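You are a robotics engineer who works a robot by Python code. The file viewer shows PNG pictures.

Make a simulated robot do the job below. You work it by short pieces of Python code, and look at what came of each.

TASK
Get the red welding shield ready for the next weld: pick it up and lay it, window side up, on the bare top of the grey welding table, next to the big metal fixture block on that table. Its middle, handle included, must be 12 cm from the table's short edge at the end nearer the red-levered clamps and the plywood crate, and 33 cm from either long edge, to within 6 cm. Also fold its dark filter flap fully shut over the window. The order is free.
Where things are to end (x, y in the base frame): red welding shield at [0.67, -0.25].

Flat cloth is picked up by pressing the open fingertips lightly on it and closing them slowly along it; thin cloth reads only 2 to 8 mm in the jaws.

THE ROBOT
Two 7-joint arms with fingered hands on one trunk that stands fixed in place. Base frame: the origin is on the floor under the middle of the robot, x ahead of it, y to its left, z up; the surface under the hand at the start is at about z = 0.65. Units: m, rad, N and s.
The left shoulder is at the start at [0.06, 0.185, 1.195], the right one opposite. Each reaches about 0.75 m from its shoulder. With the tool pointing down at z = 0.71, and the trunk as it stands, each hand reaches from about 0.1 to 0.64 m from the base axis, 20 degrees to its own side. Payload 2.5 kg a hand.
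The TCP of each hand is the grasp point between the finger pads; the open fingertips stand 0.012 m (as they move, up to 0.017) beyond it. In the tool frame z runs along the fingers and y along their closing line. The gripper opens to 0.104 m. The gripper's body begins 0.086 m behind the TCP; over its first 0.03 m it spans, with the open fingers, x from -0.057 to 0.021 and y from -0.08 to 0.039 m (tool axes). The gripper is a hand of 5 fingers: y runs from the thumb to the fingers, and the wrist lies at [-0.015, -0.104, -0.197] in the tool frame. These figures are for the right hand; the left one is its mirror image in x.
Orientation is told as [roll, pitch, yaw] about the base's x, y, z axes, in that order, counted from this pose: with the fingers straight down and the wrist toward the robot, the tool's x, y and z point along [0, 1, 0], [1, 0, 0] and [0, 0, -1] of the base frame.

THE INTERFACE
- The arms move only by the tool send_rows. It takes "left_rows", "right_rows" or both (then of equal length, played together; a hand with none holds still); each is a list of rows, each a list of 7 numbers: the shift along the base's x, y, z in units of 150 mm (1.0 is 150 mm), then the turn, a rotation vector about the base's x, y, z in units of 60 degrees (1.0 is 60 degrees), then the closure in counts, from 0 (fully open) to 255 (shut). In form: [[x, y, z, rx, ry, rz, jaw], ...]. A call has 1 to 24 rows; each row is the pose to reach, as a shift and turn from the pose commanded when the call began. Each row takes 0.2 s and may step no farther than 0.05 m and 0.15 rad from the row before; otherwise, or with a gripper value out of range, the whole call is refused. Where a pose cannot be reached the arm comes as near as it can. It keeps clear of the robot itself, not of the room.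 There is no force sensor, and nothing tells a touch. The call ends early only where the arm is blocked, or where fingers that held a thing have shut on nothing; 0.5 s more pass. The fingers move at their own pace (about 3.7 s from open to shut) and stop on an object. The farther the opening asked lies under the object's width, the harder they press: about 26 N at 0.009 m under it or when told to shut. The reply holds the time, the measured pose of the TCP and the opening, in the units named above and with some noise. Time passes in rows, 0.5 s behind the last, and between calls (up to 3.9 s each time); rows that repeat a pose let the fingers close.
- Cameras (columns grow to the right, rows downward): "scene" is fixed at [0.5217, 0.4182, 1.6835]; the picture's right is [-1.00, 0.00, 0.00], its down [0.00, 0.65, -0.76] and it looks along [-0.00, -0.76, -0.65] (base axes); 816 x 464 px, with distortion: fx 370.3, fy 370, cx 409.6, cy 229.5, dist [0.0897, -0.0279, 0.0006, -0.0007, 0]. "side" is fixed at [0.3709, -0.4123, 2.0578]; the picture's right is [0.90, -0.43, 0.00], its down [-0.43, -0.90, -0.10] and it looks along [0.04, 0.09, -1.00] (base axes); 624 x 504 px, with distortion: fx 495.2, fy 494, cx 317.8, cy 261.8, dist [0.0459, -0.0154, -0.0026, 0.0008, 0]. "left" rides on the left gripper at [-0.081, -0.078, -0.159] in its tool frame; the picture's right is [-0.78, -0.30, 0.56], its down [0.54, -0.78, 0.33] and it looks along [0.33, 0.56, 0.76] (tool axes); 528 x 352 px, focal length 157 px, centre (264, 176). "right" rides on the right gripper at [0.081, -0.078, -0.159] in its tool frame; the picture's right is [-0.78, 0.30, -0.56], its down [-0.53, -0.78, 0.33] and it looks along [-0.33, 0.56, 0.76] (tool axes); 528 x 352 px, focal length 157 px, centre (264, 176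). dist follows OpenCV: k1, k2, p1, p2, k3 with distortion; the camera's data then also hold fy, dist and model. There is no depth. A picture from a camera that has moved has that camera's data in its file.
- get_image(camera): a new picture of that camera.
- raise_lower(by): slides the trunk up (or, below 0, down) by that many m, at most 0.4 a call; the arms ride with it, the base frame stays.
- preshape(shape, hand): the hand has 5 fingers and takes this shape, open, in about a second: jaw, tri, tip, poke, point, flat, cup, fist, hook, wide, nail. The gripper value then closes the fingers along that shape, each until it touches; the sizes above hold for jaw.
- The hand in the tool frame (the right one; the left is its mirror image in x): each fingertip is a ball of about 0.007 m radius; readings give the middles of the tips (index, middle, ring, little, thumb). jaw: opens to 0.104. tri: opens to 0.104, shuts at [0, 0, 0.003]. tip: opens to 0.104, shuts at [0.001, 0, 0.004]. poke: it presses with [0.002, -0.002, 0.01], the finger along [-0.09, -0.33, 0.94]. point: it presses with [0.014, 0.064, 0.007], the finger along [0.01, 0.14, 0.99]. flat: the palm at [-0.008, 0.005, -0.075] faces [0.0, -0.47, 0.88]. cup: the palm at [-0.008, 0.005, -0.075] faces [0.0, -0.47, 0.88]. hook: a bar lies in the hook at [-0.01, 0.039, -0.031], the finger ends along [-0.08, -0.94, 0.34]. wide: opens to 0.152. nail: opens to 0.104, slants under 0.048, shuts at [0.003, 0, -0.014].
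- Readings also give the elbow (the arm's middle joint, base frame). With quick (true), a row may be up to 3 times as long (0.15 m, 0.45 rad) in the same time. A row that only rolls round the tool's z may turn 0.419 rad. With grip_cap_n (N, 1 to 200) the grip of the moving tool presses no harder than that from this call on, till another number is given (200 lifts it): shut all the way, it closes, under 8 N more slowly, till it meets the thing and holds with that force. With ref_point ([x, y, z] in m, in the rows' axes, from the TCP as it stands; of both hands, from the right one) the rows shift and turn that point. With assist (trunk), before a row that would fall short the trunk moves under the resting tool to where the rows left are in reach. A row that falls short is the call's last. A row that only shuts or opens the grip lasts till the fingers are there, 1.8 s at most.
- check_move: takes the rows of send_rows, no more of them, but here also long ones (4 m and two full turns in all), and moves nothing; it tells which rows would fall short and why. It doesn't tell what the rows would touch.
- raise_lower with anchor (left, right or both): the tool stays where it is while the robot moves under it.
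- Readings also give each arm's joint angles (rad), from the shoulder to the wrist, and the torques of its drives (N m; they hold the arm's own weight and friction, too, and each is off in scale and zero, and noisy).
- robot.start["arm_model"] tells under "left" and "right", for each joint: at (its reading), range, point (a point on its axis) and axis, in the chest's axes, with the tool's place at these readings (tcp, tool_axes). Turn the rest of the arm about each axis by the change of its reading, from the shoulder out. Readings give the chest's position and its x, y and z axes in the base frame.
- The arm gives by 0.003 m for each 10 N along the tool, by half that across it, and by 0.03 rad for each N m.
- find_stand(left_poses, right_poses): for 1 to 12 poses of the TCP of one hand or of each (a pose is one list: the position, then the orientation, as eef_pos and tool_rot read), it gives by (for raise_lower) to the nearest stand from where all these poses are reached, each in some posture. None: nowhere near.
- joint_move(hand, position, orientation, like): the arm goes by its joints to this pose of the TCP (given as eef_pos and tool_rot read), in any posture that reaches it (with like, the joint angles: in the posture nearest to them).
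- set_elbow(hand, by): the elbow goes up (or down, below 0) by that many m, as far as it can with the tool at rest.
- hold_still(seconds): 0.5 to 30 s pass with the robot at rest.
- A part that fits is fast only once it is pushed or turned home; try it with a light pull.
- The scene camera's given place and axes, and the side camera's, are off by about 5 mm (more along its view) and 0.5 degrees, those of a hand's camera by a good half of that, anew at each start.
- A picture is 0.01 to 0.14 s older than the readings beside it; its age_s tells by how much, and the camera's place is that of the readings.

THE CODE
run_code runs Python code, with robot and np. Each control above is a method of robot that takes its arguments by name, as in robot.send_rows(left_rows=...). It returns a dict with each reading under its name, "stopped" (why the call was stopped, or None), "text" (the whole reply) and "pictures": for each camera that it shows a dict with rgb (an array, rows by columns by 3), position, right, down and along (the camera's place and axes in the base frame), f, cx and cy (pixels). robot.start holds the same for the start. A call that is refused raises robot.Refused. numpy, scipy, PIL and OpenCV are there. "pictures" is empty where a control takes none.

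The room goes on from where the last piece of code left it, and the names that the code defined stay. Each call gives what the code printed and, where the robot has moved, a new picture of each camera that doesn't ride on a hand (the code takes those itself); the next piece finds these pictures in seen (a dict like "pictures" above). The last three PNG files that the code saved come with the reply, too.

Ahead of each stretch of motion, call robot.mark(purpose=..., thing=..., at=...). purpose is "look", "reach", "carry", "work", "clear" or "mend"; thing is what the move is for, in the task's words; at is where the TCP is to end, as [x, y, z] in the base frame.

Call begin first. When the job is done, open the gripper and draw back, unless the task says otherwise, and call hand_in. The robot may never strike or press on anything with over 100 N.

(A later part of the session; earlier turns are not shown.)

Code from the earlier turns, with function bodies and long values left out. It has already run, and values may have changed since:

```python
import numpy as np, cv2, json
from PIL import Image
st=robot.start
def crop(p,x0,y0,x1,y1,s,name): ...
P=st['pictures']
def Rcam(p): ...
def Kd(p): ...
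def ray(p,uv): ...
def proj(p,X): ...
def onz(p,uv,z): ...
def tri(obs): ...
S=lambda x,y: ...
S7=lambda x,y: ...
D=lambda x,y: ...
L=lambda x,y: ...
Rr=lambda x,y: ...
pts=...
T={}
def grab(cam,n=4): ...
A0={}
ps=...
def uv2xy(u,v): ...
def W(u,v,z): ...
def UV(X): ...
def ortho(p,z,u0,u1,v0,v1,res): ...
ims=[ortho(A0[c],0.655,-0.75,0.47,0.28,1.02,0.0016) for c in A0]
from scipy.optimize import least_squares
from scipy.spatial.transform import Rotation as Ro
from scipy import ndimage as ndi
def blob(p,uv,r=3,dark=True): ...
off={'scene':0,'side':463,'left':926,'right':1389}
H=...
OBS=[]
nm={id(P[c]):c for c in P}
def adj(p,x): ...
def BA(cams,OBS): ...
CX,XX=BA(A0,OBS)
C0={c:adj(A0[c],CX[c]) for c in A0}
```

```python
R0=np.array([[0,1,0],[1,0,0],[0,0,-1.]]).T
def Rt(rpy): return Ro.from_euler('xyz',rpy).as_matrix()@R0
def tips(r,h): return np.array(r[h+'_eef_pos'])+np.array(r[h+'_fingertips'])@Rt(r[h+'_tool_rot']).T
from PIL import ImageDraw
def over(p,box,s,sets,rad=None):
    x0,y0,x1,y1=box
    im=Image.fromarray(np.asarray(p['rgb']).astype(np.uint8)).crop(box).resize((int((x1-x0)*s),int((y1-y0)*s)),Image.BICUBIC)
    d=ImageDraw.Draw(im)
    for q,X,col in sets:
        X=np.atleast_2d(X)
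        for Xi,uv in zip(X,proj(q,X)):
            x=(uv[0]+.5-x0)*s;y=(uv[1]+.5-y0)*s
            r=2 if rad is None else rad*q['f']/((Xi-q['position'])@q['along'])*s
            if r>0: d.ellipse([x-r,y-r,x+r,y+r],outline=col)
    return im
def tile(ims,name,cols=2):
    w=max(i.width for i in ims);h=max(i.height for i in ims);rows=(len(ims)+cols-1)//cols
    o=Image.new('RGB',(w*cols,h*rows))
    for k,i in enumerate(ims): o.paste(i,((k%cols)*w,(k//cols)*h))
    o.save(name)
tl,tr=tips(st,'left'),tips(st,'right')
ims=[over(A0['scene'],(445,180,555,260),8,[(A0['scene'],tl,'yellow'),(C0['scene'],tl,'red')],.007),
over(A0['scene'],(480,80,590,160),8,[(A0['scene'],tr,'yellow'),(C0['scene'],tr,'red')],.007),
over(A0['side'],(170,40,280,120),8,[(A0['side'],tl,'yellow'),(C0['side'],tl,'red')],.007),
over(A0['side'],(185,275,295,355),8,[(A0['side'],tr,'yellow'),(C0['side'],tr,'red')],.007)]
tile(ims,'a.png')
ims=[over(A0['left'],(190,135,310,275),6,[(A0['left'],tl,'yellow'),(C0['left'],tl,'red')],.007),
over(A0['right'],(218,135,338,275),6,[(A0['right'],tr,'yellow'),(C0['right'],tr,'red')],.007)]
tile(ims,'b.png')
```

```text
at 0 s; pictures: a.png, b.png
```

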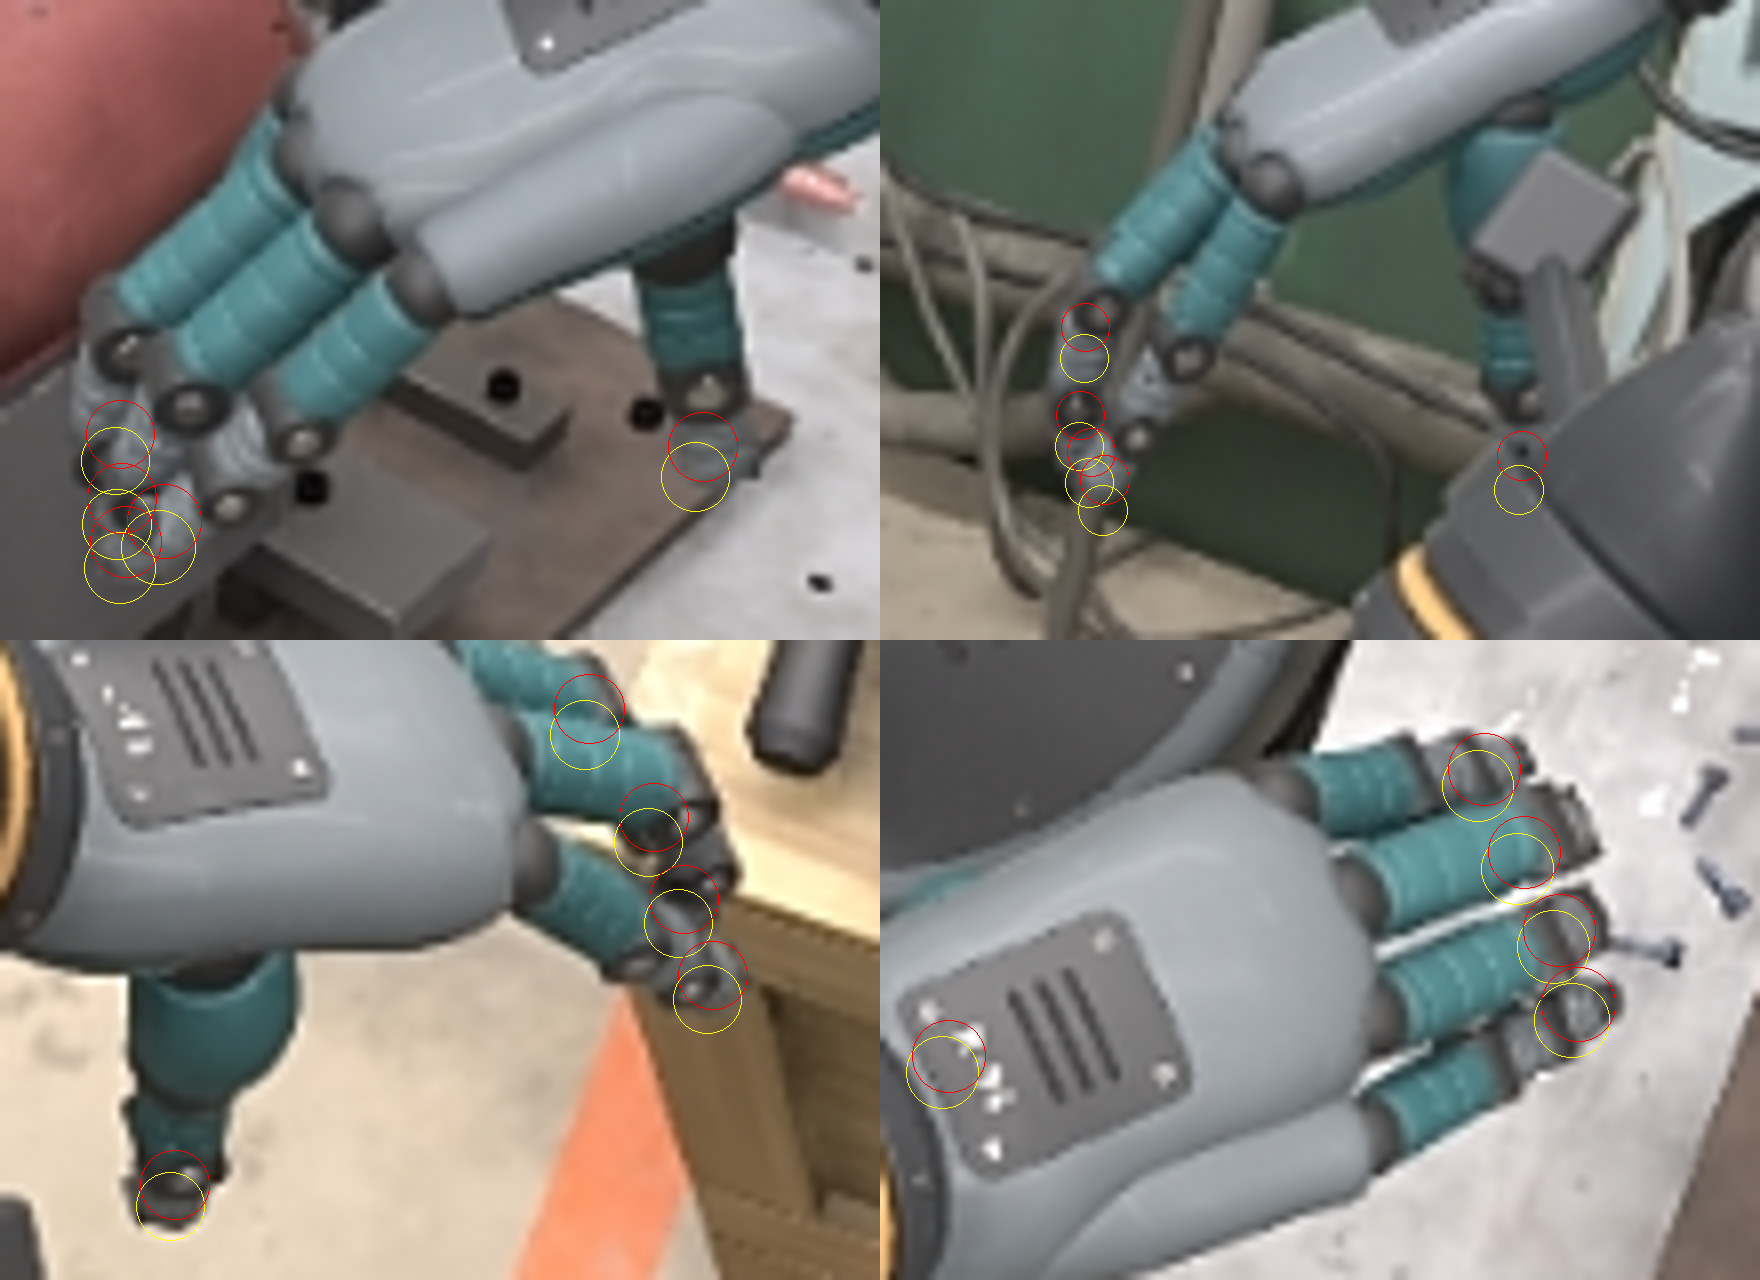

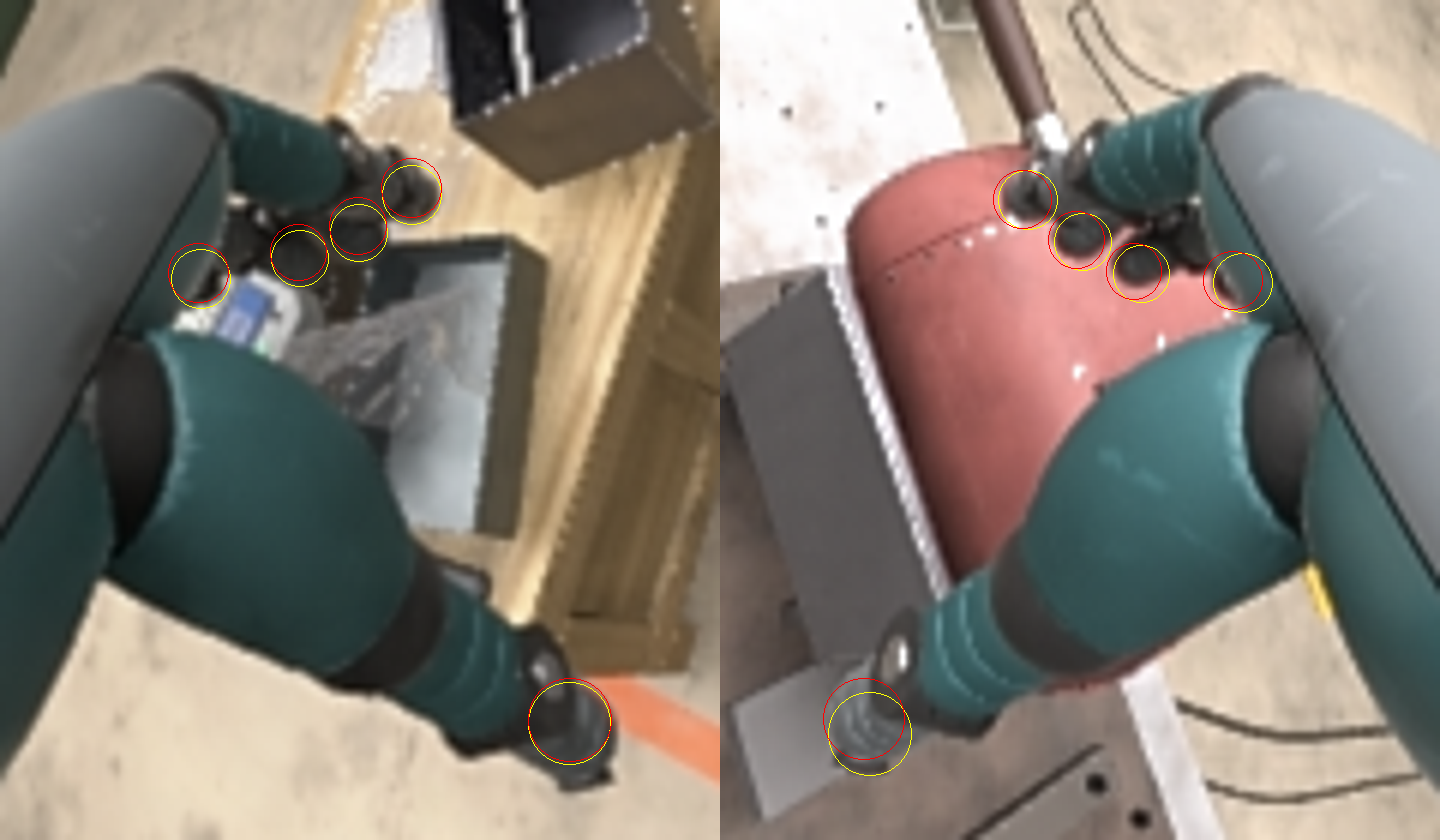

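```python
def onv(p,uv,v):
    o,d=ray(p,uv); o=UV(o);d=UV(d); return o+d*(v-o[1])/d[1]
crop(A0['scene'],415,125,480,185,16,'a.png')
D6=lambda x,y:(300+x/6-.5,230+y/6-.5)
for n,(uv,z) in {'htip':((745,58),1.04),'hL':((695,85),1.04),'hR':((783,110),1.04),'fL':((628,322),1.04),'fR':((697,345),1.04),
  'shell front':((520,285),0.985),'shell front2':((760,368),0.985),'shell left':((160,640),0.965),'shell right':((805,880),0.99),'shell back':((350,1243),0.965),'shell back2':((520,1282),0.965),
  'blk1':((248,332),.963),'blk2':((924,565),.963),'blk3':((718,1197),.963),'blk4':((30,945),.963),'hinge':((450,1008),1.075),'hingeL':((345,970),1.075)}.items():
    print(n,UV(onz(C0['side'],D6(*uv),z)))
L6=lambda x,y:(380+x/6-.5,y/6-.5)
for n,uv in {'tip':(112,422),'mid':(300,382),'ferr':(480,352),'ferr end':(665,310),'screw':(858,181)}.items(): print(n,onv(C0['left'],L6(*uv),0.7124))
for n,uv in {'tip':(128,665),'ferr':(312,568)}.items(): print(n,onv(C0['scene'],S7(*uv)[1],0.7124))
AM=st['arm_model']
def fk(h,q,chest=np.array(st['chest position'])):
    m=AM[h];R=np.eye(3);t=np.zeros(3);ps=[]
    for i in range(7):
        a=np.array(m['axis'][i]);a/=np.linalg.norm(a);p=np.array(m['point'][i])
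        ps.append(R@p+t+chest)
        Ri=Ro.from_rotvec(a*(q[i]-m['at'][i])).as_matrix()
        t=R@(p-Ri@p)+t;R=R@Ri
    return R@np.array(m['tcp'])+t+chest,R@np.array(m['tool_axes']).T,np.array(ps)
print(fk('right',st['right_joint angles']))
```

```text
htip [0.1755 0.7094 1.04  ]
hL [0.1609 0.6963 1.04  ]
hR [0.1628 0.7274 1.04  ]
fL [0.076  0.7012 1.04  ]
fR [0.0765 0.7257 1.04  ]
shell front [0.0811 0.6682 0.985 ]
shell front2 [0.0818 0.7588 0.985 ]
shell left [-0.0834  0.5895  0.965 ]
shell right [-0.0842  0.8298  0.99  ]
shell back [-0.261   0.7245  0.965 ]
shell back2 [-0.2531  0.7855  0.965 ]
blk1 [0.0333 0.5823 0.963 ]
blk2 [0.036  0.8415 0.963 ]
blk3 [-0.2016  0.8425  0.963 ]
blk4 [-0.2022  0.5821  0.963 ]
hinge [-0.157   0.7135  1.075 ]
hingeL [-0.1571  0.6778  1.075 ]
tip [0.1734 0.7124 1.037 ]
mid [0.1187 0.7124 1.0384]
ferr [0.074  0.7124 1.036 ]
ferr end [0.0359 0.7124 1.0383]
screw [0.0132 0.7124 1.0693]
tip [0.1684 0.7124 1.041 ]
ferr [0.0674 0.7124 1.035 ]
(array([ 0.2404, -0.3538,  1.2866]), array([[-0.0022,  1.    ,  0.0022],
       [ 1.    ,  0.0022, -0.0027],
       [-0.0027,  0.0022, -1.    ]]), array([[ 0.0594, -0.125 ,  1.1954],
       [ 0.0594, -0.1852,  1.1955],
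       [ 0.0363, -0.26  ,  1.2163],
       [-0.0075, -0.433 ,  1.2816],
       [ 0.0364, -0.4242,  1.3527],
       [ 0.1356, -0.3686,  1.4836],
       [ 0.1687, -0.3686,  1.4398]]))
at 0 s; pictures: a.png
```

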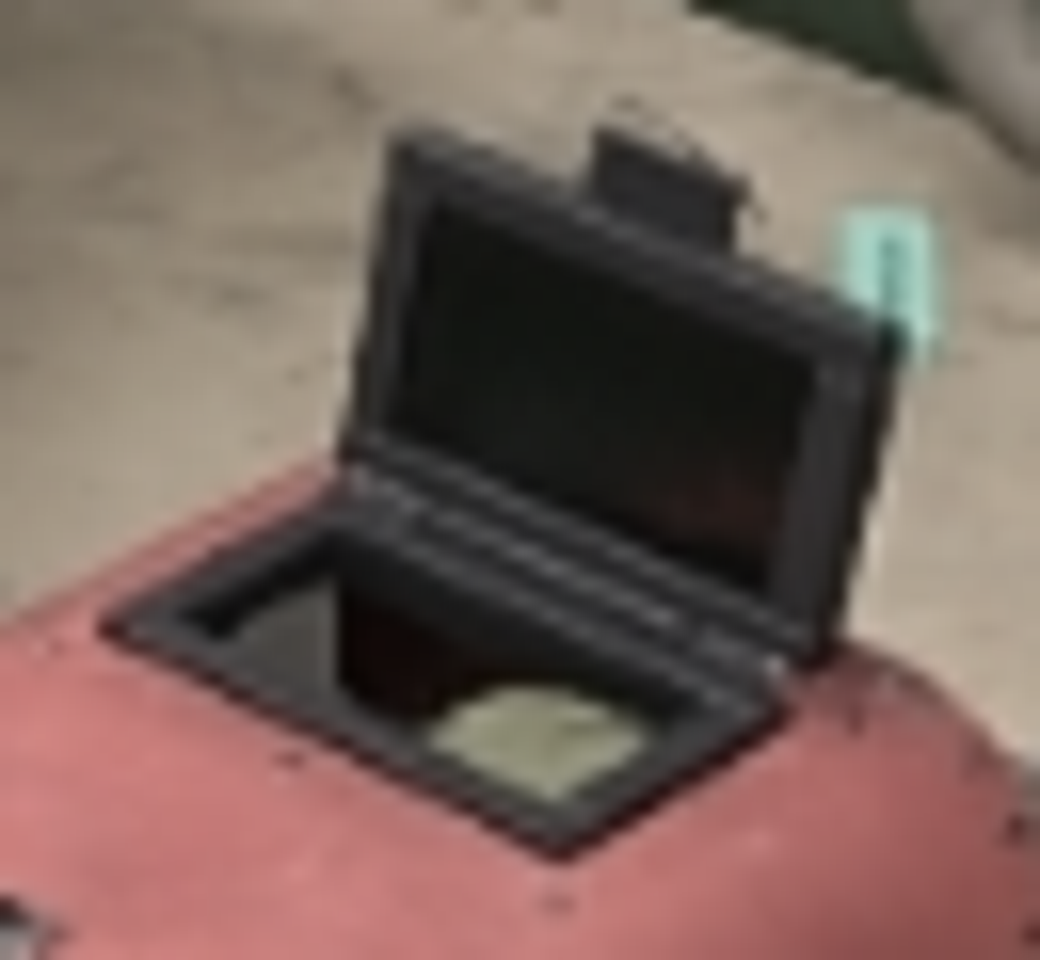

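```python
S16=lambda x,y:(415+x/16-.5,125+y/16-.5)
for n,uv in {'frame front top':(560,842),'frame front bot':(560,864),'frame rear top':(785,698),'hinge':(778,668),'flap in bot':(808,660),'flap out bot':(838,648),'flap in top':(872,362),'flap out top':(908,328)}.items(): print(n,onv(C0['scene'],S16(*uv),0.6535))
print('tab',onv(C0['scene'],S16(675,155),0.713),onv(C0['scene'],S16(690,135),0.713))
cur={'p':np.array(st['right_eef_pos']),'R':Rt(st['right_tool_rot'])}
def rows_of(poses,base=None):
    b=base or cur
    return [[*map(float,(np.array(p)-b['p'])/0.15),*map(float,Ro.from_matrix(R@b['R'].T).as_rotvec()/(np.pi/3)),float(g)] for p,R,g in poses]
def RR(yaw,pitch=0,roll=0): return Ro.from_euler('xyz',np.radians([roll,pitch,yaw])).as_matrix()@R0
idx=np.array([0.0065,0.058,0.003]);hb=np.array([0,0.005,-0.058])
for pit in(0,-15,-30):
    Ra=RR(-45);Rg=RR(-45,pit);Rf=RR(45,pit)
    poses=[(W(-0.205,0.713,1.2)-Ra@idx,Ra,0),(W(-0.205,0.713,1.125)-Ra@idx,Ra,0),(W(-0.10,0.713,1.09)-Ra@idx,Ra,0),
     (W(0.138,0.712,1.12)-Rg@hb,Rg,0),(W(0.138,0.712,1.038)-Rg@hb,Rg,0),(W(0.138,0.712,1.12)-Rg@hb,Rg,0),
     (W(0.25,0.6,1.12)-RR(0,pit)@hb,RR(0,pit),0),(W(0.29,0.47,1.12)-Rf@hb,Rf,0),(W(0.29,0.47,0.92)-Rf@hb,Rf,0),(W(0.29,0.47,0.72)-Rf@hb,Rf,0)]
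    print(pit,robot.check_move(right_rows=rows_of(poses))['text'])
```

```text
frame front top [-0.087   0.6535  1.0708]
frame front bot [-0.0875  0.6535  1.0657]
frame rear top [-0.1537  0.6535  1.0723]
hinge [-0.1504  0.6535  1.0804]
flap in bot [-0.1599  0.6535  1.0779]
flap out bot [-0.1694  0.6535  1.0765]
flap in top [-0.1698  0.6535  1.1373]
flap out top [-0.1801  0.6535  1.1403]
tab [-0.1828  0.713   1.1536] [-0.187   0.713   1.1562]
0 right hand would fall short: row 10 (row 10: the arm is stretched; short by 0.005 m and 0.0 rad; the last pose is in reach with the trunk moved by -0.1 m; with assist the robot looks for a place from which the rows are in reach)
right fingertips at the last pose, as now bent (base frame): [[0.571, -0.085, 0.66], [0.584, -0.096, 0.659], [0.596, -0.108, 0.663], [0.605, -0.12, 0.682], [0.493, -0.172, 0.66]]
-15 right hand would fall short: row 10 (row 10: the arm is stretched; short by 0.015 m and 0.0 rad; the last pose is in reach with the trunk moved by -0.1 m; with assist the robot looks for a place from which the rows are in reach)
right fingertips at the last pose, as now bent (base frame): [[0.581, -0.075, 0.675], [0.594, -0.086, 0.675], [0.605, -0.099, 0.678], [0.611, -0.114, 0.696], [0.505, -0.159, 0.646]]
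-30 right hand would fall short: row 10 (row 10: the arm is stretched; short by 0.041 m and 0.0 rad; the last pose is in reach with the trunk moved by -0.1 m; with assist the robot looks for a place from which the rows are in reach)
right fingertips at the last pose, as now bent (base frame): [[0.587, -0.068, 0.694], [0.6, -0.079, 0.694], [0.611, -0.093, 0.697], [0.614, -0.111, 0.713], [0.52, -0.144, 0.636]]
at 0 s; pictures: scene, side
```

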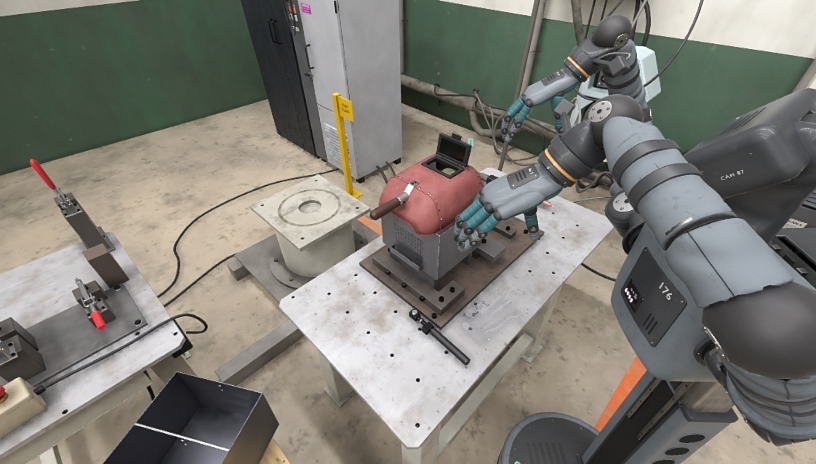

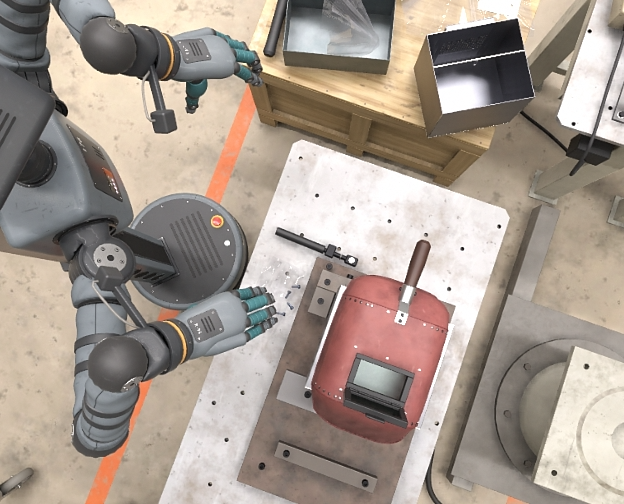

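```python
from scipy.spatial.transform import Slerp
from math import comb
def ease(n):
    t=np.arange(1,n+1)/n; return t*t*(3-2*t)
def bez(cp,s):
    n=len(cp)-1; return sum(comb(n,i)*s**i*(1-s)**(n-i)*np.array(c) for i,c in enumerate(cp))
def slerp(Ra,Rb,s): return Ro.from_rotvec(Ro.from_matrix(Rb@Ra.T).as_rotvec()*s).as_matrix()@Ra
def steps(poses):
    pp=[(cur['p'],cur['R'],0)]+list(poses)
    return max(np.linalg.norm(b[0]-a[0]) for a,b in zip(pp,pp[1:])),max(Ro.from_matrix(b[1]@a[1].T).magnitude() for a,b in zip(pp,pp[1:]))
def show(r):
    print('stopped',r['stopped'],'t',r['clock'])
    for k in r:
        if k.startswith('right_') or k.startswith('chest p') or k.startswith('trunk'): print(' ',k,r[k])
    print('  cmd',cur['p'],'UV meas',UV(r['right_eef_pos']))
LOG=[]
def go(poses,**kw):
    print('max step',steps(poses),len(poses))
    r=robot.send_rows(right_rows=rows_of(poses),**kw)
    cur['p'],cur['R']=np.array(poses[-1][0]),poses[-1][1]
    LOG.append(r);show(r)
    if r['stopped']: print(r['text'])
    return r
Ra=RR(-45)
p0=cur['p']+cur['R']@idx; pe=W(-0.212,0.713,1.133)
poses=[]
for s in ease(13):
    R=slerp(cur['R'],Ra,s); poses.append((bez([p0,W(-0.225,0.66,1.225),pe],s)-R@idx,R,0))
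for p,R,g in poses: print(UV(p+R@idx))
print(steps(poses)); 
ck=robot.check_move(right_rows=rows_of(poses));print(ck['text'])
if steps(poses)[0]<0.05 and 'fall short' not in ck['text'].replace('no row would fall short',''):
    robot.mark(purpose='reach',thing='dark filter flap',at=[float(x) for x in poses[-1][0]])
    r=go(poses)
    A1={c:grab(c,3)[0] for c in('right','scene','side')}
    crop(A1['right'],0,0,528,352,2.5,'a.png')
```

```text
[-0.0417  0.4658  1.2795]
[-0.0587  0.484   1.2741]
[-0.0829  0.5107  1.2655]
[-0.1106  0.5422  1.2541]
[-0.1384  0.5756  1.2403]
[-0.1635  0.6079  1.2245]
[-0.1838  0.6371  1.2074]
[-0.1985  0.6619  1.1898]
[-0.2075  0.6815  1.1727]
[-0.2118  0.696   1.1572]
[-0.2128  0.7056  1.1446]
[-0.2124  0.7112  1.1361]
[-0.212  0.713  1.133]
(np.float64(0.041130766346890175), 0.0903298334012009)
every row is in reach
right fingertips at the last pose, as now bent (base frame): [[0.354, -0.654, 1.134], [0.343, -0.666, 1.133], [0.331, -0.678, 1.137], [0.319, -0.688, 1.156], [0.267, -0.575, 1.134]]
max step (np.float64(0.041130766346890175), 0.0903298334012009) 13
stopped None t 3.7
  right_eef_pos [0.309, -0.6172, 1.136]
  right_tool_rot [0.002, -0.001, -0.781]
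  right_gripper_width 0.1035
  right_shape jaw
  right_fingertips [[0.0067, 0.0577, 0.0028], [-0.0113, 0.0579, 0.0036], [-0.0282, 0.0581, 0.0007], [-0.043, 0.0573, -0.0192], [0.0002, -0.0588, 0.0017]]
  right_joint angles [1.014, 1.897, -0.71, 1.426, 1.45, -1.312, 0.398]
  right_joint torques [2.26, 4.32, 5.65, -0.51, -0.24, 0.81, -0.01]
  right_elbow [0.0053, -0.4446, 1.2486]
  trunk travel left (down, up) [-0.75, 0.1]
  chest position [0.003, -0.0032, 1.1944]
  cmd [ 0.3087 -0.6177  1.136 ] UV meas [-0.2179  0.6549  1.136 ]
at 4 s; pictures: scene, side, a.png
```

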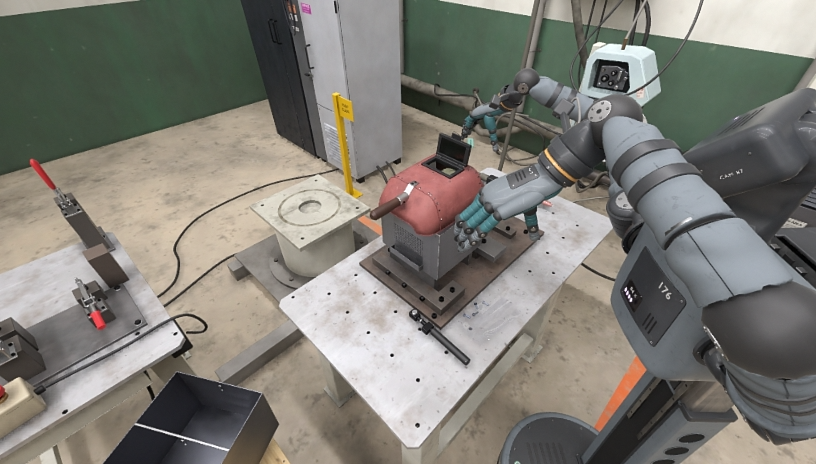

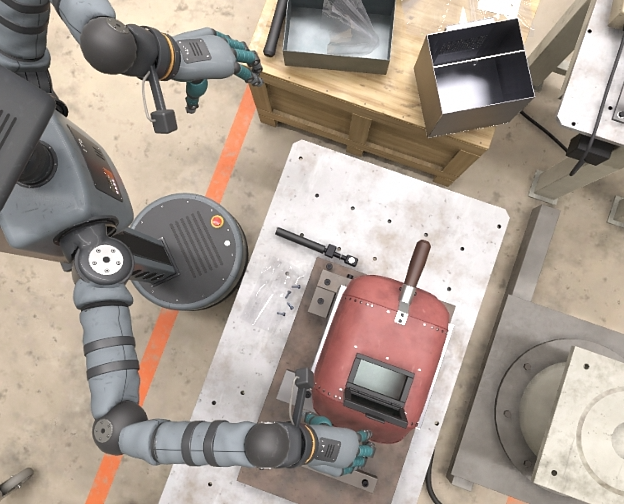

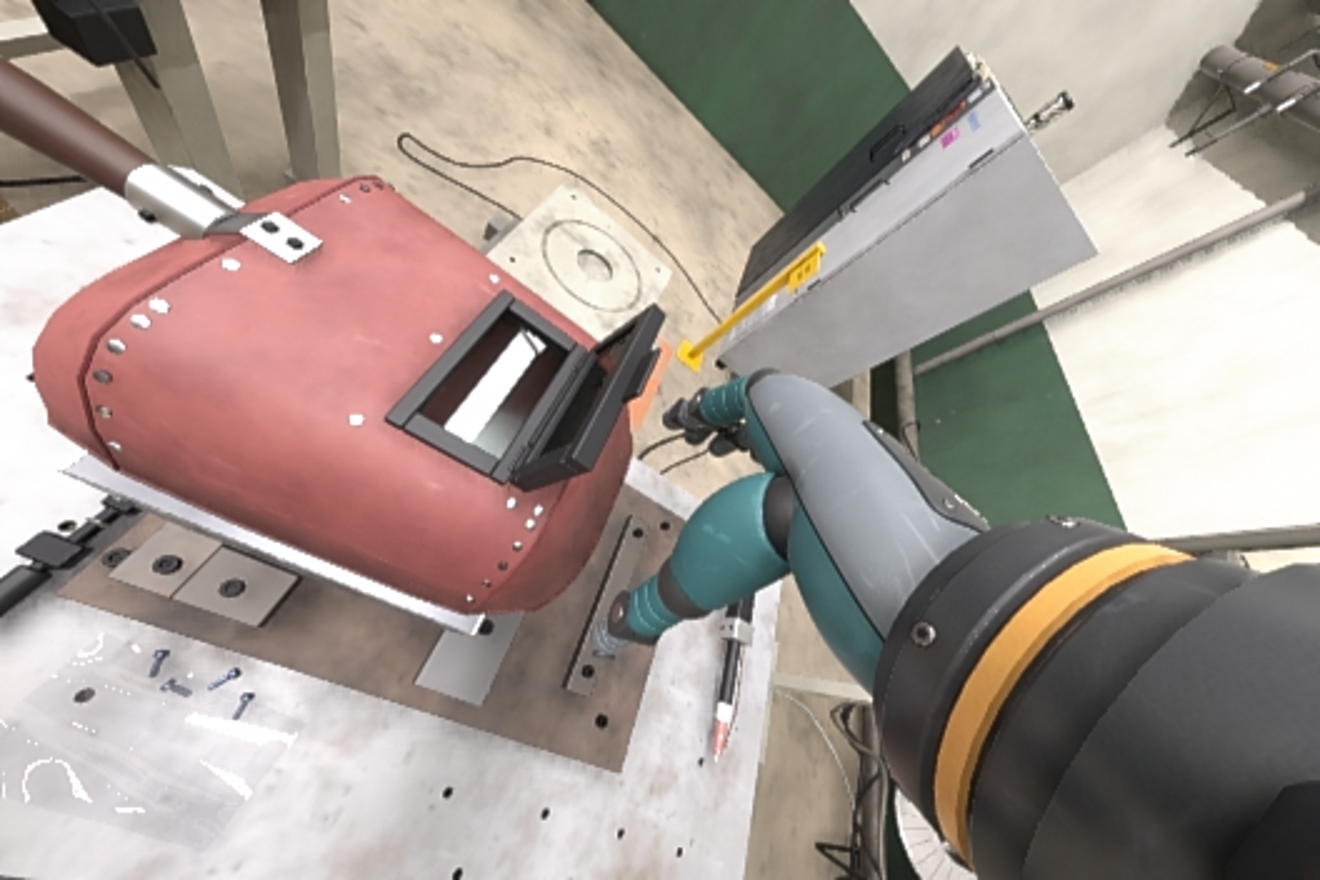

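```python
def adjc(p,x):
    # correction in the camera's own axes
    q=dict(p);R=Rcam(p);q['position']=np.array(p['position'])+R.T@x[:3]
    q['right'],q['down'],q['along']=Ro.from_rotvec(x[3:6]).as_matrix()@R;return q
VIEW={'scene':('scene',A0['scene']),'side':('side',A0['side']),'left':('left',A0['left']),'right':('right',A0['right']),'r1':('right',A1['right'])}
q25=lambda x,y:np.array((x/2.5-.5,y/2.5-.5))
OBS2=list(OBS)
for k,uv in {'h10':(447,793),'h12':(545,814),'h13':(621,833)}.items(): OBS2.append((k,'r1',blob(A1['right'],q25(*uv),4),0.3))
for k,uv in {'screw1':(270,227),'screw2':(295,243),'frame corner near':(386,417),'frame corner far':(505,291),'block corner':(58,472),'plate corner near':(56,595),'flap top near':(588,468),'flap top far':(664,312)}.items(): OBS2.append((k,'r1',q25(*uv),0.6))
for k,(a,b,c) in {'rv1':((356,420),(332,699),(664,430)),'rv2':((436,338),(524,769),(546,367)),'rv3':((494,279),(716,838),(442,318)),'rv4':((231,265),(528,488),(453,477)),'rv5':((511,503),(244,957),(794,349))}.items():
    OBS2+=[(k,'r1',q25(*a),.4),(k,'side',np.array(D6(*b)),.4),(k,'scene',np.array(S7(*c)[1]),.5)]
OBS2+=[('blk4','r1',q25(476,634),.6),('blk4','side',np.array(D6(30,945)),.6)]
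# known fingertip points
CTRL=[(tl[4],'scene',np.array((445+716/8-.5,180+447/8-.5)),1.2),(tl[4],'side',np.array((170+172/8-.5,40+(1193-640)/8-.5)),1.2),
 (tl[4],'left',np.array((190+574/6-.5,135+735/6-.5)),2),(tr[4],'right',np.array((218+(866-720)/6-.5,135+730/6-.5)),2),
 (tr[1],'right',np.array((218+(1078-720)/6-.5,135+236/6-.5)),1.2),(tr[2],'right',np.array((218+(1137-720)/6-.5,135+265/6-.5)),1.2),(tr[0],'right',np.array((218+(1027-720)/6-.5,135+197/6-.5)),1.2),(tl[0],'left',np.array((190+411/6-.5,135+190/6-.5)),1.2)]
def pj(p,X):
    K,d=Kd(p);Xc=np.array([p['right'],p['down'],p['along']])@(X-p['position'])
    x=Xc[0]/Xc[2];y=Xc[1]/Xc[2];r2=x*x+y*y;k=1+d[0]*r2+d[1]*r2*r2
    return np.array([K[0,0]*(x*k+2*d[2]*x*y+d[3]*(r2+2*x*x))+K[0,2],K[1,1]*(y*k+d[2]*(r2+2*y*y)+2*d[3]*x*y)+K[1,2]])
def BA2(VIEW,OBS,CTRL):
    cn=['scene','side','left','right'];vn=[v for v in VIEW if VIEW[v][0] in('left','right')]
    names=sorted({o[0] for o in OBS});ni={n:i for i,n in enumerate(names)}
    X0=np.array([tri([(VIEW[c][1],uv) for k,c,uv,s in OBS if k==n])[0] for n in names]);o=24+6*len(vn)
    def cams(x):
        return {v:adjc(p,x[6*cn.index(c):6*cn.index(c)+6]+(x[24+6*vn.index(v):30+6*vn.index(v)] if v in vn else 0)) for v,(c,p) in VIEW.items()}
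    def f(x):
        C=cams(x);X=x[o:-1].reshape(-1,3);r=[]
        for k,c,uv,s in OBS: r+=list((pj(C[c],X[ni[k]])-uv)/s)
        for Xk,c,uv,s in CTRL: r+=list((pj(C[c],Xk)-uv)/s)
        for i,c in enumerate(cn):
            sc=1 if i<2 else .6
            r+=list(x[6*i:6*i+3]/(np.array([.004,.004,.007])*sc))+list(x[6*i+3:6*i+6]/(0.008*sc))
        for i in range(len(vn)): r+=list(x[24+6*i:27+6*i]/.001)+list(x[27+6*i:30+6*i]/.003)
        for n in names:
            if n[0]=='h' and n[1].isdigit(): r.append((X[ni[n],2]-x[-1])/0.0005)
        return np.array(r)
    s=least_squares(f,np.r_[np.zeros(o),X0.ravel(),0.65],loss='soft_l1',f_scale=2,x_scale=0.003)
    x=s.x;cov=np.linalg.inv(s.jac.T@s.jac);sd=np.sqrt(np.diag(cov))
    print('cost',s.cost,'table z',x[-1],sd[-1])
    return {c:x[6*i:6*i+6] for i,c in enumerate(cn)},cams(x),dict(zip(names,x[o:-1].reshape(-1,3))),dict(zip(names,sd[o:-1].reshape(-1,3)))
MX,CV,XX,SD=BA2(VIEW,OBS2,CTRL)
print(MX)
for k in XX: print(k,UV(XX[k]),SD[k])
print('hinge end',onv(CV['r1'],q25(511,476),0.6555), UV(tri([(CV['r1'],q25(511,476)),(CV['scene'],S16(778,668))])[0]))
crop(A1['right'],140,100,310,215,7,'a.png')
```

```text
cost 63.207446715650796 table z 0.6424543973102433 0.00424650941618853
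{'scene': array([-0.0028,  0.0011,  0.0008,  0.0072, -0.0006, -0.008 ]), 'side': array([ 0.0032, -0.0004,  0.0013,  0.0051,  0.0048, -0.002 ]), 'left': array([ 0.0006,  0.001 ,  0.0026, -0.0008,  0.0023, -0.0025]), 'right': array([ 0.001 , -0.0003, -0.0037,  0.0015,  0.0011, -0.0013])}
blk4 [-0.1979  0.5828  0.9872] [0.0055 0.0077 0.0508]
block corner [0.0336 0.583  0.9586] [0.0016 0.0015 0.0028]
flap top far [-0.1766  0.7741  1.1395] [0.0018 0.0025 0.0025]
flap top near [-0.1779  0.6541  1.1399] [0.0014 0.0022 0.003 ]
frame corner far [-0.0883  0.7732  1.0675] [0.002  0.0022 0.0028]
frame corner near [-0.0878  0.6546  1.0684] [0.0016 0.0017 0.003 ]
h0 [0.3626 0.3555 0.6425] [0.0019 0.0017 0.0043]
h1 [0.3623 0.9603 0.6426] [0.0037 0.0023 0.0043]
h10 [-0.3256  0.4302  0.6425] [0.0018 0.0024 0.0043]
h11 [-0.3783  0.3645  0.6424] [0.002  0.0025 0.0043]
h12 [-0.4599  0.4334  0.6424] [0.0021 0.0029 0.0043]
h13 [-0.5851  0.4325  0.6424] [0.0026 0.0033 0.0043]
h2 [0.2745 0.4378 0.6424] [0.0018 0.0015 0.0043]
h3 [0.2739 0.5476 0.6423] [0.0021 0.0016 0.0043]
h4 [0.273  0.6599 0.6425] [0.0024 0.0017 0.0043]
h5 [0.2705 0.7717 0.6424] [0.0027 0.0019 0.0043]
h6 [0.2663 0.8817 0.6424] [0.0031 0.0021 0.0043]
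h7 [0.1559 0.6559 0.6425] [0.0021 0.0018 0.0043]
h8 [0.1498 0.7677 0.6424] [0.0025 0.0021 0.0043]
h9 [0.1445 0.8824 0.6424] [0.0028 0.0023 0.0043]
plate corner far [0.1046 0.9081 0.6603] [0.0032 0.0032 0.006 ]
plate corner near [0.1032 0.4989 0.6587] [0.0019 0.0018 0.0045]
rv1 [-0.0775  0.6472  1.0638] [0.0014 0.0016 0.0025]
rv2 [-0.0775  0.7135  1.0648] [0.0016 0.0018 0.0025]
rv3 [-0.0774  0.7797  1.0635] [0.0018 0.002  0.0025]
rv4 [0.0098 0.686  1.0627] [0.0017 0.0015 0.0023]
rv5 [-0.1654  0.6471  1.0644] [0.0013 0.0019 0.0029]
screw1 [0.0129 0.7137 1.0672] [0.0018 0.0016 0.0023]
screw2 [0.0005 0.7136 1.0679] [0.0019 0.0017 0.0025]
hinge end [-0.1558  0.6555  1.08  ] [-0.1561  0.6579  1.0745]
at 4 s; pictures: a.png
```

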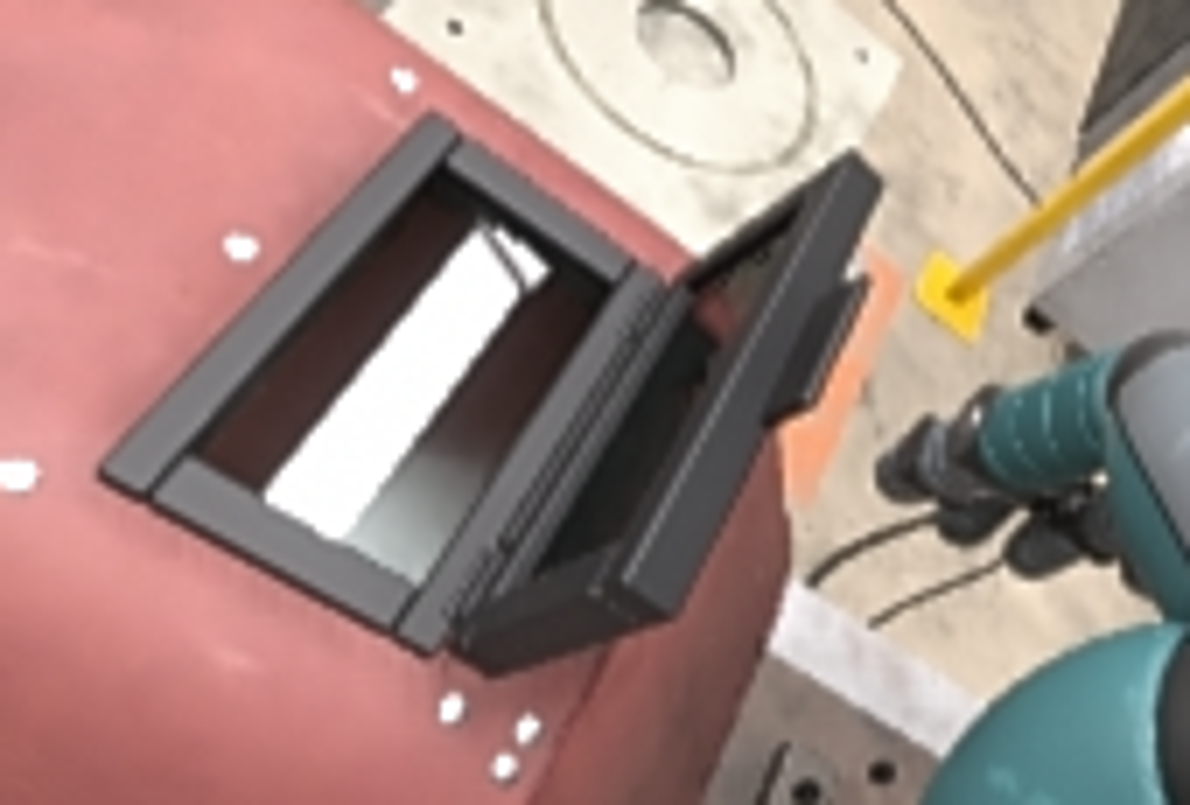

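```python
hu,hz=-0.157,1.0715
def arc(phi,r=0.061,d=0.017):
    a=np.radians(phi); return W(hu+r*np.cos(a)-d*np.sin(a),0.7135,hz+r*np.sin(a)+d*np.cos(a))
path=np.array([cur['p']+Ra@idx]+[arc(a) for a in np.linspace(104,0,60)])
def resample(path,ss):
    d=np.r_[0,np.cumsum(np.linalg.norm(np.diff(path,axis=0),axis=1))];d/=d[-1]
    return np.array([[np.interp(s,d,path[:,k]) for k in range(path.shape[1])] for s in ss])
poses=[(p-Ra@idx,Ra,0) for p in resample(path,ease(17))]
robot.mark(purpose='work',thing='dark filter flap',at=[float(x) for x in poses[-1][0]])
r=go(poses)
A2={c:grab(c,3)[0] for c in('right','scene','side')}
crop(A2['right'],100,60,400,280,4,'a.png')
crop(A2['scene'],395,115,495,200,10,'b.png')
```

```text
max step (np.float64(0.012279018234506727), 1.5027515684291568e-16) 17
stopped None t 7.4
  right_eef_pos [0.3927, -0.5359, 1.0928]
  right_tool_rot [0.005, -0.006, -0.782]
  right_gripper_width 0.1036
  right_shape jaw
  right_fingertips [[0.0061, 0.0592, 0.003], [-0.0113, 0.0579, 0.0036], [-0.0282, 0.0581, 0.0007], [-0.043, 0.0573, -0.0192], [0.0002, -0.0588, 0.0017]]
  right_joint angles [0.859, 1.672, -0.574, 1.648, 1.203, -1.384, 0.784]
  right_joint torques [3.19, 3.92, 4.67, -0.56, -0.37, 0.64, 0.01]
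  right_elbow [0.0584, -0.4545, 1.2194]
  trunk travel left (down, up) [-0.75, 0.1]
  chest position [0.0031, -0.0027, 1.1944]
  cmd [ 0.391  -0.536   1.0915] UV meas [-0.1013  0.6566  1.0928]
at 7 s; pictures: scene, side, a.png, b.png
```

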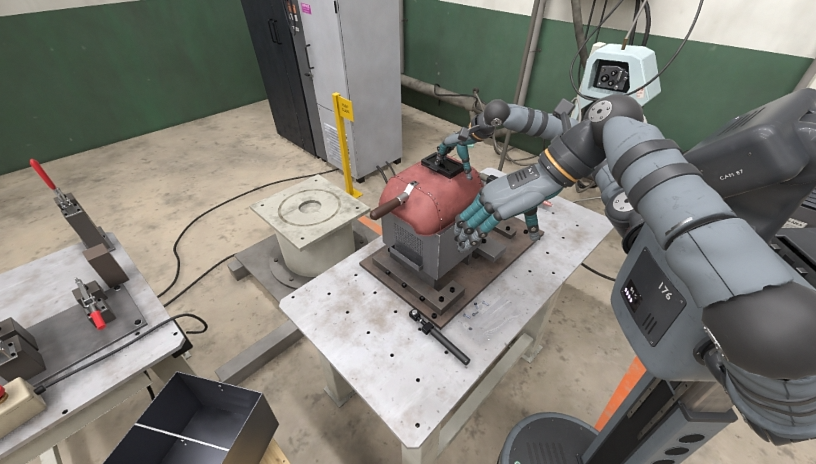

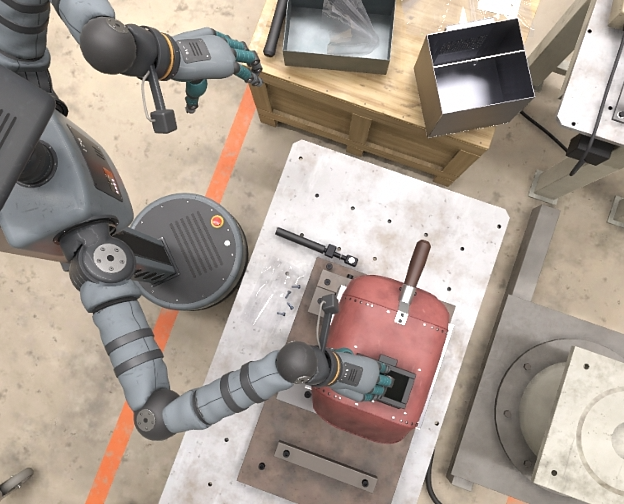

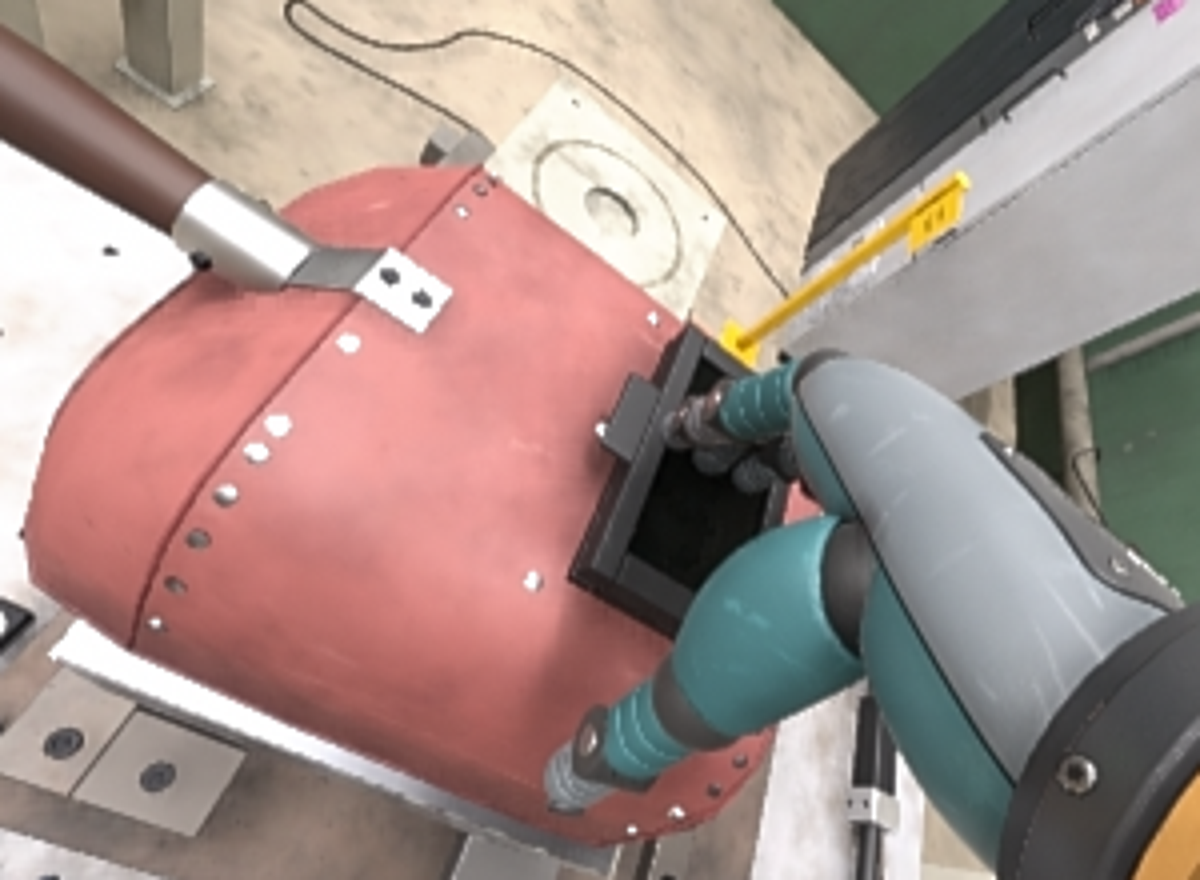

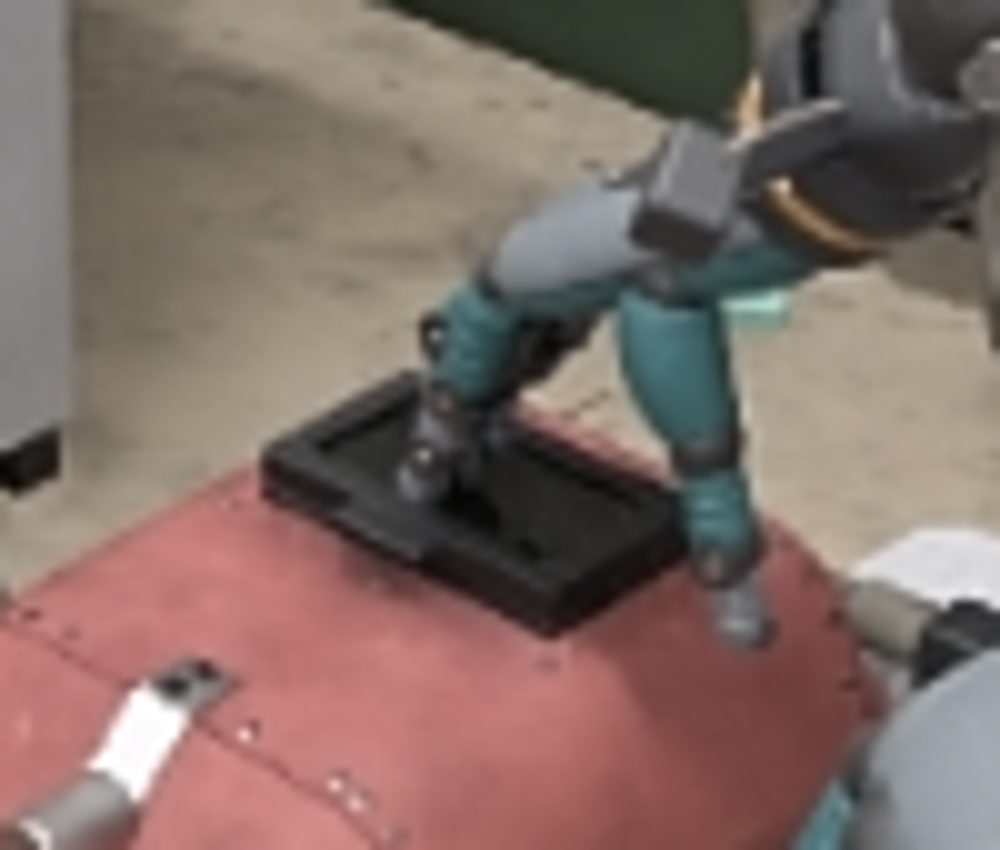

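```python
q4=lambda x,y:np.array((100+x/4-.5,60+y/4-.5))
VIEW['r2']=('right',A2['right'])
for k,uv in {'screw1':(390,275),'screw2':(422,299),'rv1':(533,580),'rv3':(653,318),'rv4':(349,343)}.items(): OBS2.append((k,'r2',q4(*uv),0.4))
MX,CV,XX,SD=BA2(VIEW,OBS2,CTRL)
for k in['screw1','screw2','rv1','rv3','rv4','block corner']: print(k,UV(XX[k]),SD[k])
S10=lambda x,y:(395+x/10-.5,115+y/10-.5)
for n,(a,b) in {'flap near top':((585,567),(551,597)),'flap far top':((689,322),(261,452))}.items():
    X,r_=tri([(CV['r2'],q4(*a)),(CV['scene'],S10(*b))]);print(n,UV(X),r_)
# fit handle axis (v,z) and taper from silhouette rays
sil=[('r2',q4(0,25)),('r2',q4(0,143)),('r2',q4(210,180)),('r2',q4(170,232)),('r1',q25(0,58)),('r1',q25(0,133)),('side',D6(695,85)),('side',D6(783,110)),('side',D6(628,322)),('side',D6(697,345)),
('left',L6(140,374)),('left',L6(150,452)),('left',L6(470,310)),('left',L6(440,396)),('scene',S7(150,615)[1]),('scene',S7(170,686)[1])]
def hres(x):
    out=[]
    for v,uv in sil:
        o,d=ray(CV[v],uv);o=UV(o);d=UV(d)
        t=((x[:2]-o[1:])@d[1:])/(d[1:]@d[1:]);p=o+t*d
        out.append(np.linalg.norm(p[1:]-x[:2])-(x[2]+x[3]*(p[0]-0.075)))
    return out
s=least_squares(hres,[0.713,1.037,0.012,0.03]);print(s.x,s.fun)
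print('tip',UV(onz(CV['side'],D6(745,58),s.x[1])))
```

```text
cost 64.15495835823663 table z 0.6413787837422035 0.004096021705709411
screw1 [0.0131 0.7143 1.0668] [0.0016 0.0016 0.0022]
screw2 [0.0008 0.714  1.0669] [0.0017 0.0016 0.0023]
rv1 [-0.0774  0.6477  1.0633] [0.0012 0.0015 0.0022]
rv3 [-0.0771  0.7805  1.0629] [0.0017 0.0019 0.0023]
rv4 [0.0099 0.6864 1.0623] [0.0015 0.0015 0.0022]
block corner [0.0338 0.5834 0.9581] [0.0015 0.0014 0.0027]
flap near top [-0.0862  0.6543  1.0793] [array([ 0. , -0.4]), array([0.2, 0.1])]
flap far top [-0.0872  0.7747  1.0792] [array([-0.,  0.]), array([-0., -0.])]
[0.7142 1.0352 0.0121 0.0351] [-0.0003  0.0023 -0.0013 -0.001  -0.0004  0.0023  0.0004  0.0002 -0.0013  0.0014 -0.0004 -0.0013  0.0002  0.0002  0.0007 -0.0018]
tip [0.1768 0.7117 1.0352]
at 7 s; pictures: none, as the robot has not moved
```

```python
p0=cur['p'].copy();pe=W(0.140,0.726,1.085)
cp=[p0,p0+[0,0,0.06],pe+W(-0.04,0,0.06),pe]
poses=[(bez(cp,s),Ra,0) for s in ease(13)]
robot.mark(purpose='reach',thing='red welding shield',at=[float(x) for x in W(0.140,0.709,0.979)])
r=go(poses)
A3j=grab('right',2)[0]
r=robot.preshape(shape='hook',hand='right');show(r);print(r['text']);LOG.append(r)
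A3={c:grab(c,3)[0] for c in('right','scene','side','left')}
crop(A3['right'],100,60,528,352,3,'a.png')
crop(A3['scene'],345,115,475,245,8,'b.png')
crop(A3['left'],348,0,528,140,6,'c.png')
```

```text
max step (np.float64(0.040183276600819016), 0.0) 13
stopped None t 11.0
  right_eef_pos [0.6133, -0.414, 1.0844]
  right_tool_rot [0.004, -0.001, -0.782]
  right_gripper_width 0.1036
  right_shape jaw
  right_fingertips [[0.0061, 0.0592, 0.003], [-0.0113, 0.0579, 0.0036], [-0.0282, 0.0581, 0.0007], [-0.043, 0.0573, -0.0192], [0.0002, -0.0588, 0.0017]]
  right_joint angles [1.449, 0.606, -0.691, 0.803, 0.447, -1.532, 0.667]
  right_joint torques [11.5, 0.83, 2.51, 3.7, -0.33, 0.71, 0.01]
  right_elbow [0.2899, -0.3285, 1.1842]
  trunk travel left (down, up) [-0.75, 0.1]
  chest position [0.0043, -0.0016, 1.1945]
  cmd [ 0.6124 -0.4144  1.085 ] UV meas [0.1409 0.7264 1.0844]
stopped None t 12.6
  right_eef_pos [0.6132, -0.4137, 1.0844]
  right_tool_rot [0.004, -0.001, -0.782]
  right_gripper_width 0.0401
  right_shape hook
  right_fingertips [[0.0079, 0.0345, -0.0149], [-0.0101, 0.0397, -0.0082], [-0.0287, 0.0321, -0.0147], [-0.0468, 0.0226, -0.0291], [0.0493, 0.0487, -0.0425]]
  right_joint angles [1.449, 0.606, -0.691, 0.803, 0.447, -1.534, 0.668]
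  right_joint torques [11.95, 0.65, 2.39, 3.52, -0.37, 0.82, -0.01]
  right_elbow [0.2899, -0.3285, 1.1842]
  trunk travel left (down, up) [-0.75, 0.1]
  chest position [0.0043, -0.0015, 1.1945]
  cmd [ 0.6124 -0.4144  1.085 ] UV meas [0.1411 0.7261 1.0844]
clock: 12.6
left_eef_pos: [0.3815, -0.0324, 1.2777]
left_tool_rot: [0.001, 0.002, 0.001]
left_gripper_width: 0.1037
left_shape: jaw
left_fingertips: [[-0.0063, 0.0579, 0.0027], [0.0114, 0.0594, 0.0041], [0.0277, 0.0608, 0.0005], [0.0428, 0.0567, -0.0192], [0.0, -0.0588, 0.0018]]
left_joint angles: [2.48, 0.227, -1.55, 1.543, 1.824, -1.656, 1.33]
left_joint torques: [6.42, 2.59, 2.93, -3.46, -0.83, 0.19, -0.01]
left_elbow: [0.2243, 0.2237, 1.4068]
right_eef_pos: [0.6132, -0.4137, 1.0844]
right_tool_rot: [0.004, -0.001, -0.782]
right_gripper_width: 0.0401
right_shape: hook
right_fingertips: [[0.0079, 0.0345, -0.0149], [-0.0101, 0.0397, -0.0082], [-0.0287, 0.0321, -0.0147], [-0.0468, 0.0226, -0.0291], [0.0493, 0.0487, -0.0425]]
right_joint angles: [1.449, 0.606, -0.691, 0.803, 0.447, -1.534, 0.668]
right_joint torques: [11.95, 0.65, 2.39, 3.52, -0.37, 0.82, -0.01]
right_elbow: [0.2899, -0.3285, 1.1842]
trunk travel left (down, up): [-0.75, 0.1]
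chest position: [0.0043, -0.0015, 1.1945]
chest axes: [[1.0, 0.0, -0.0041], [0.0, 1.0, 0.0016], [0.0041, -0.0016, 1.0]]
at 13 s; pictures: scene, side, a.png, b.png, c.png
```

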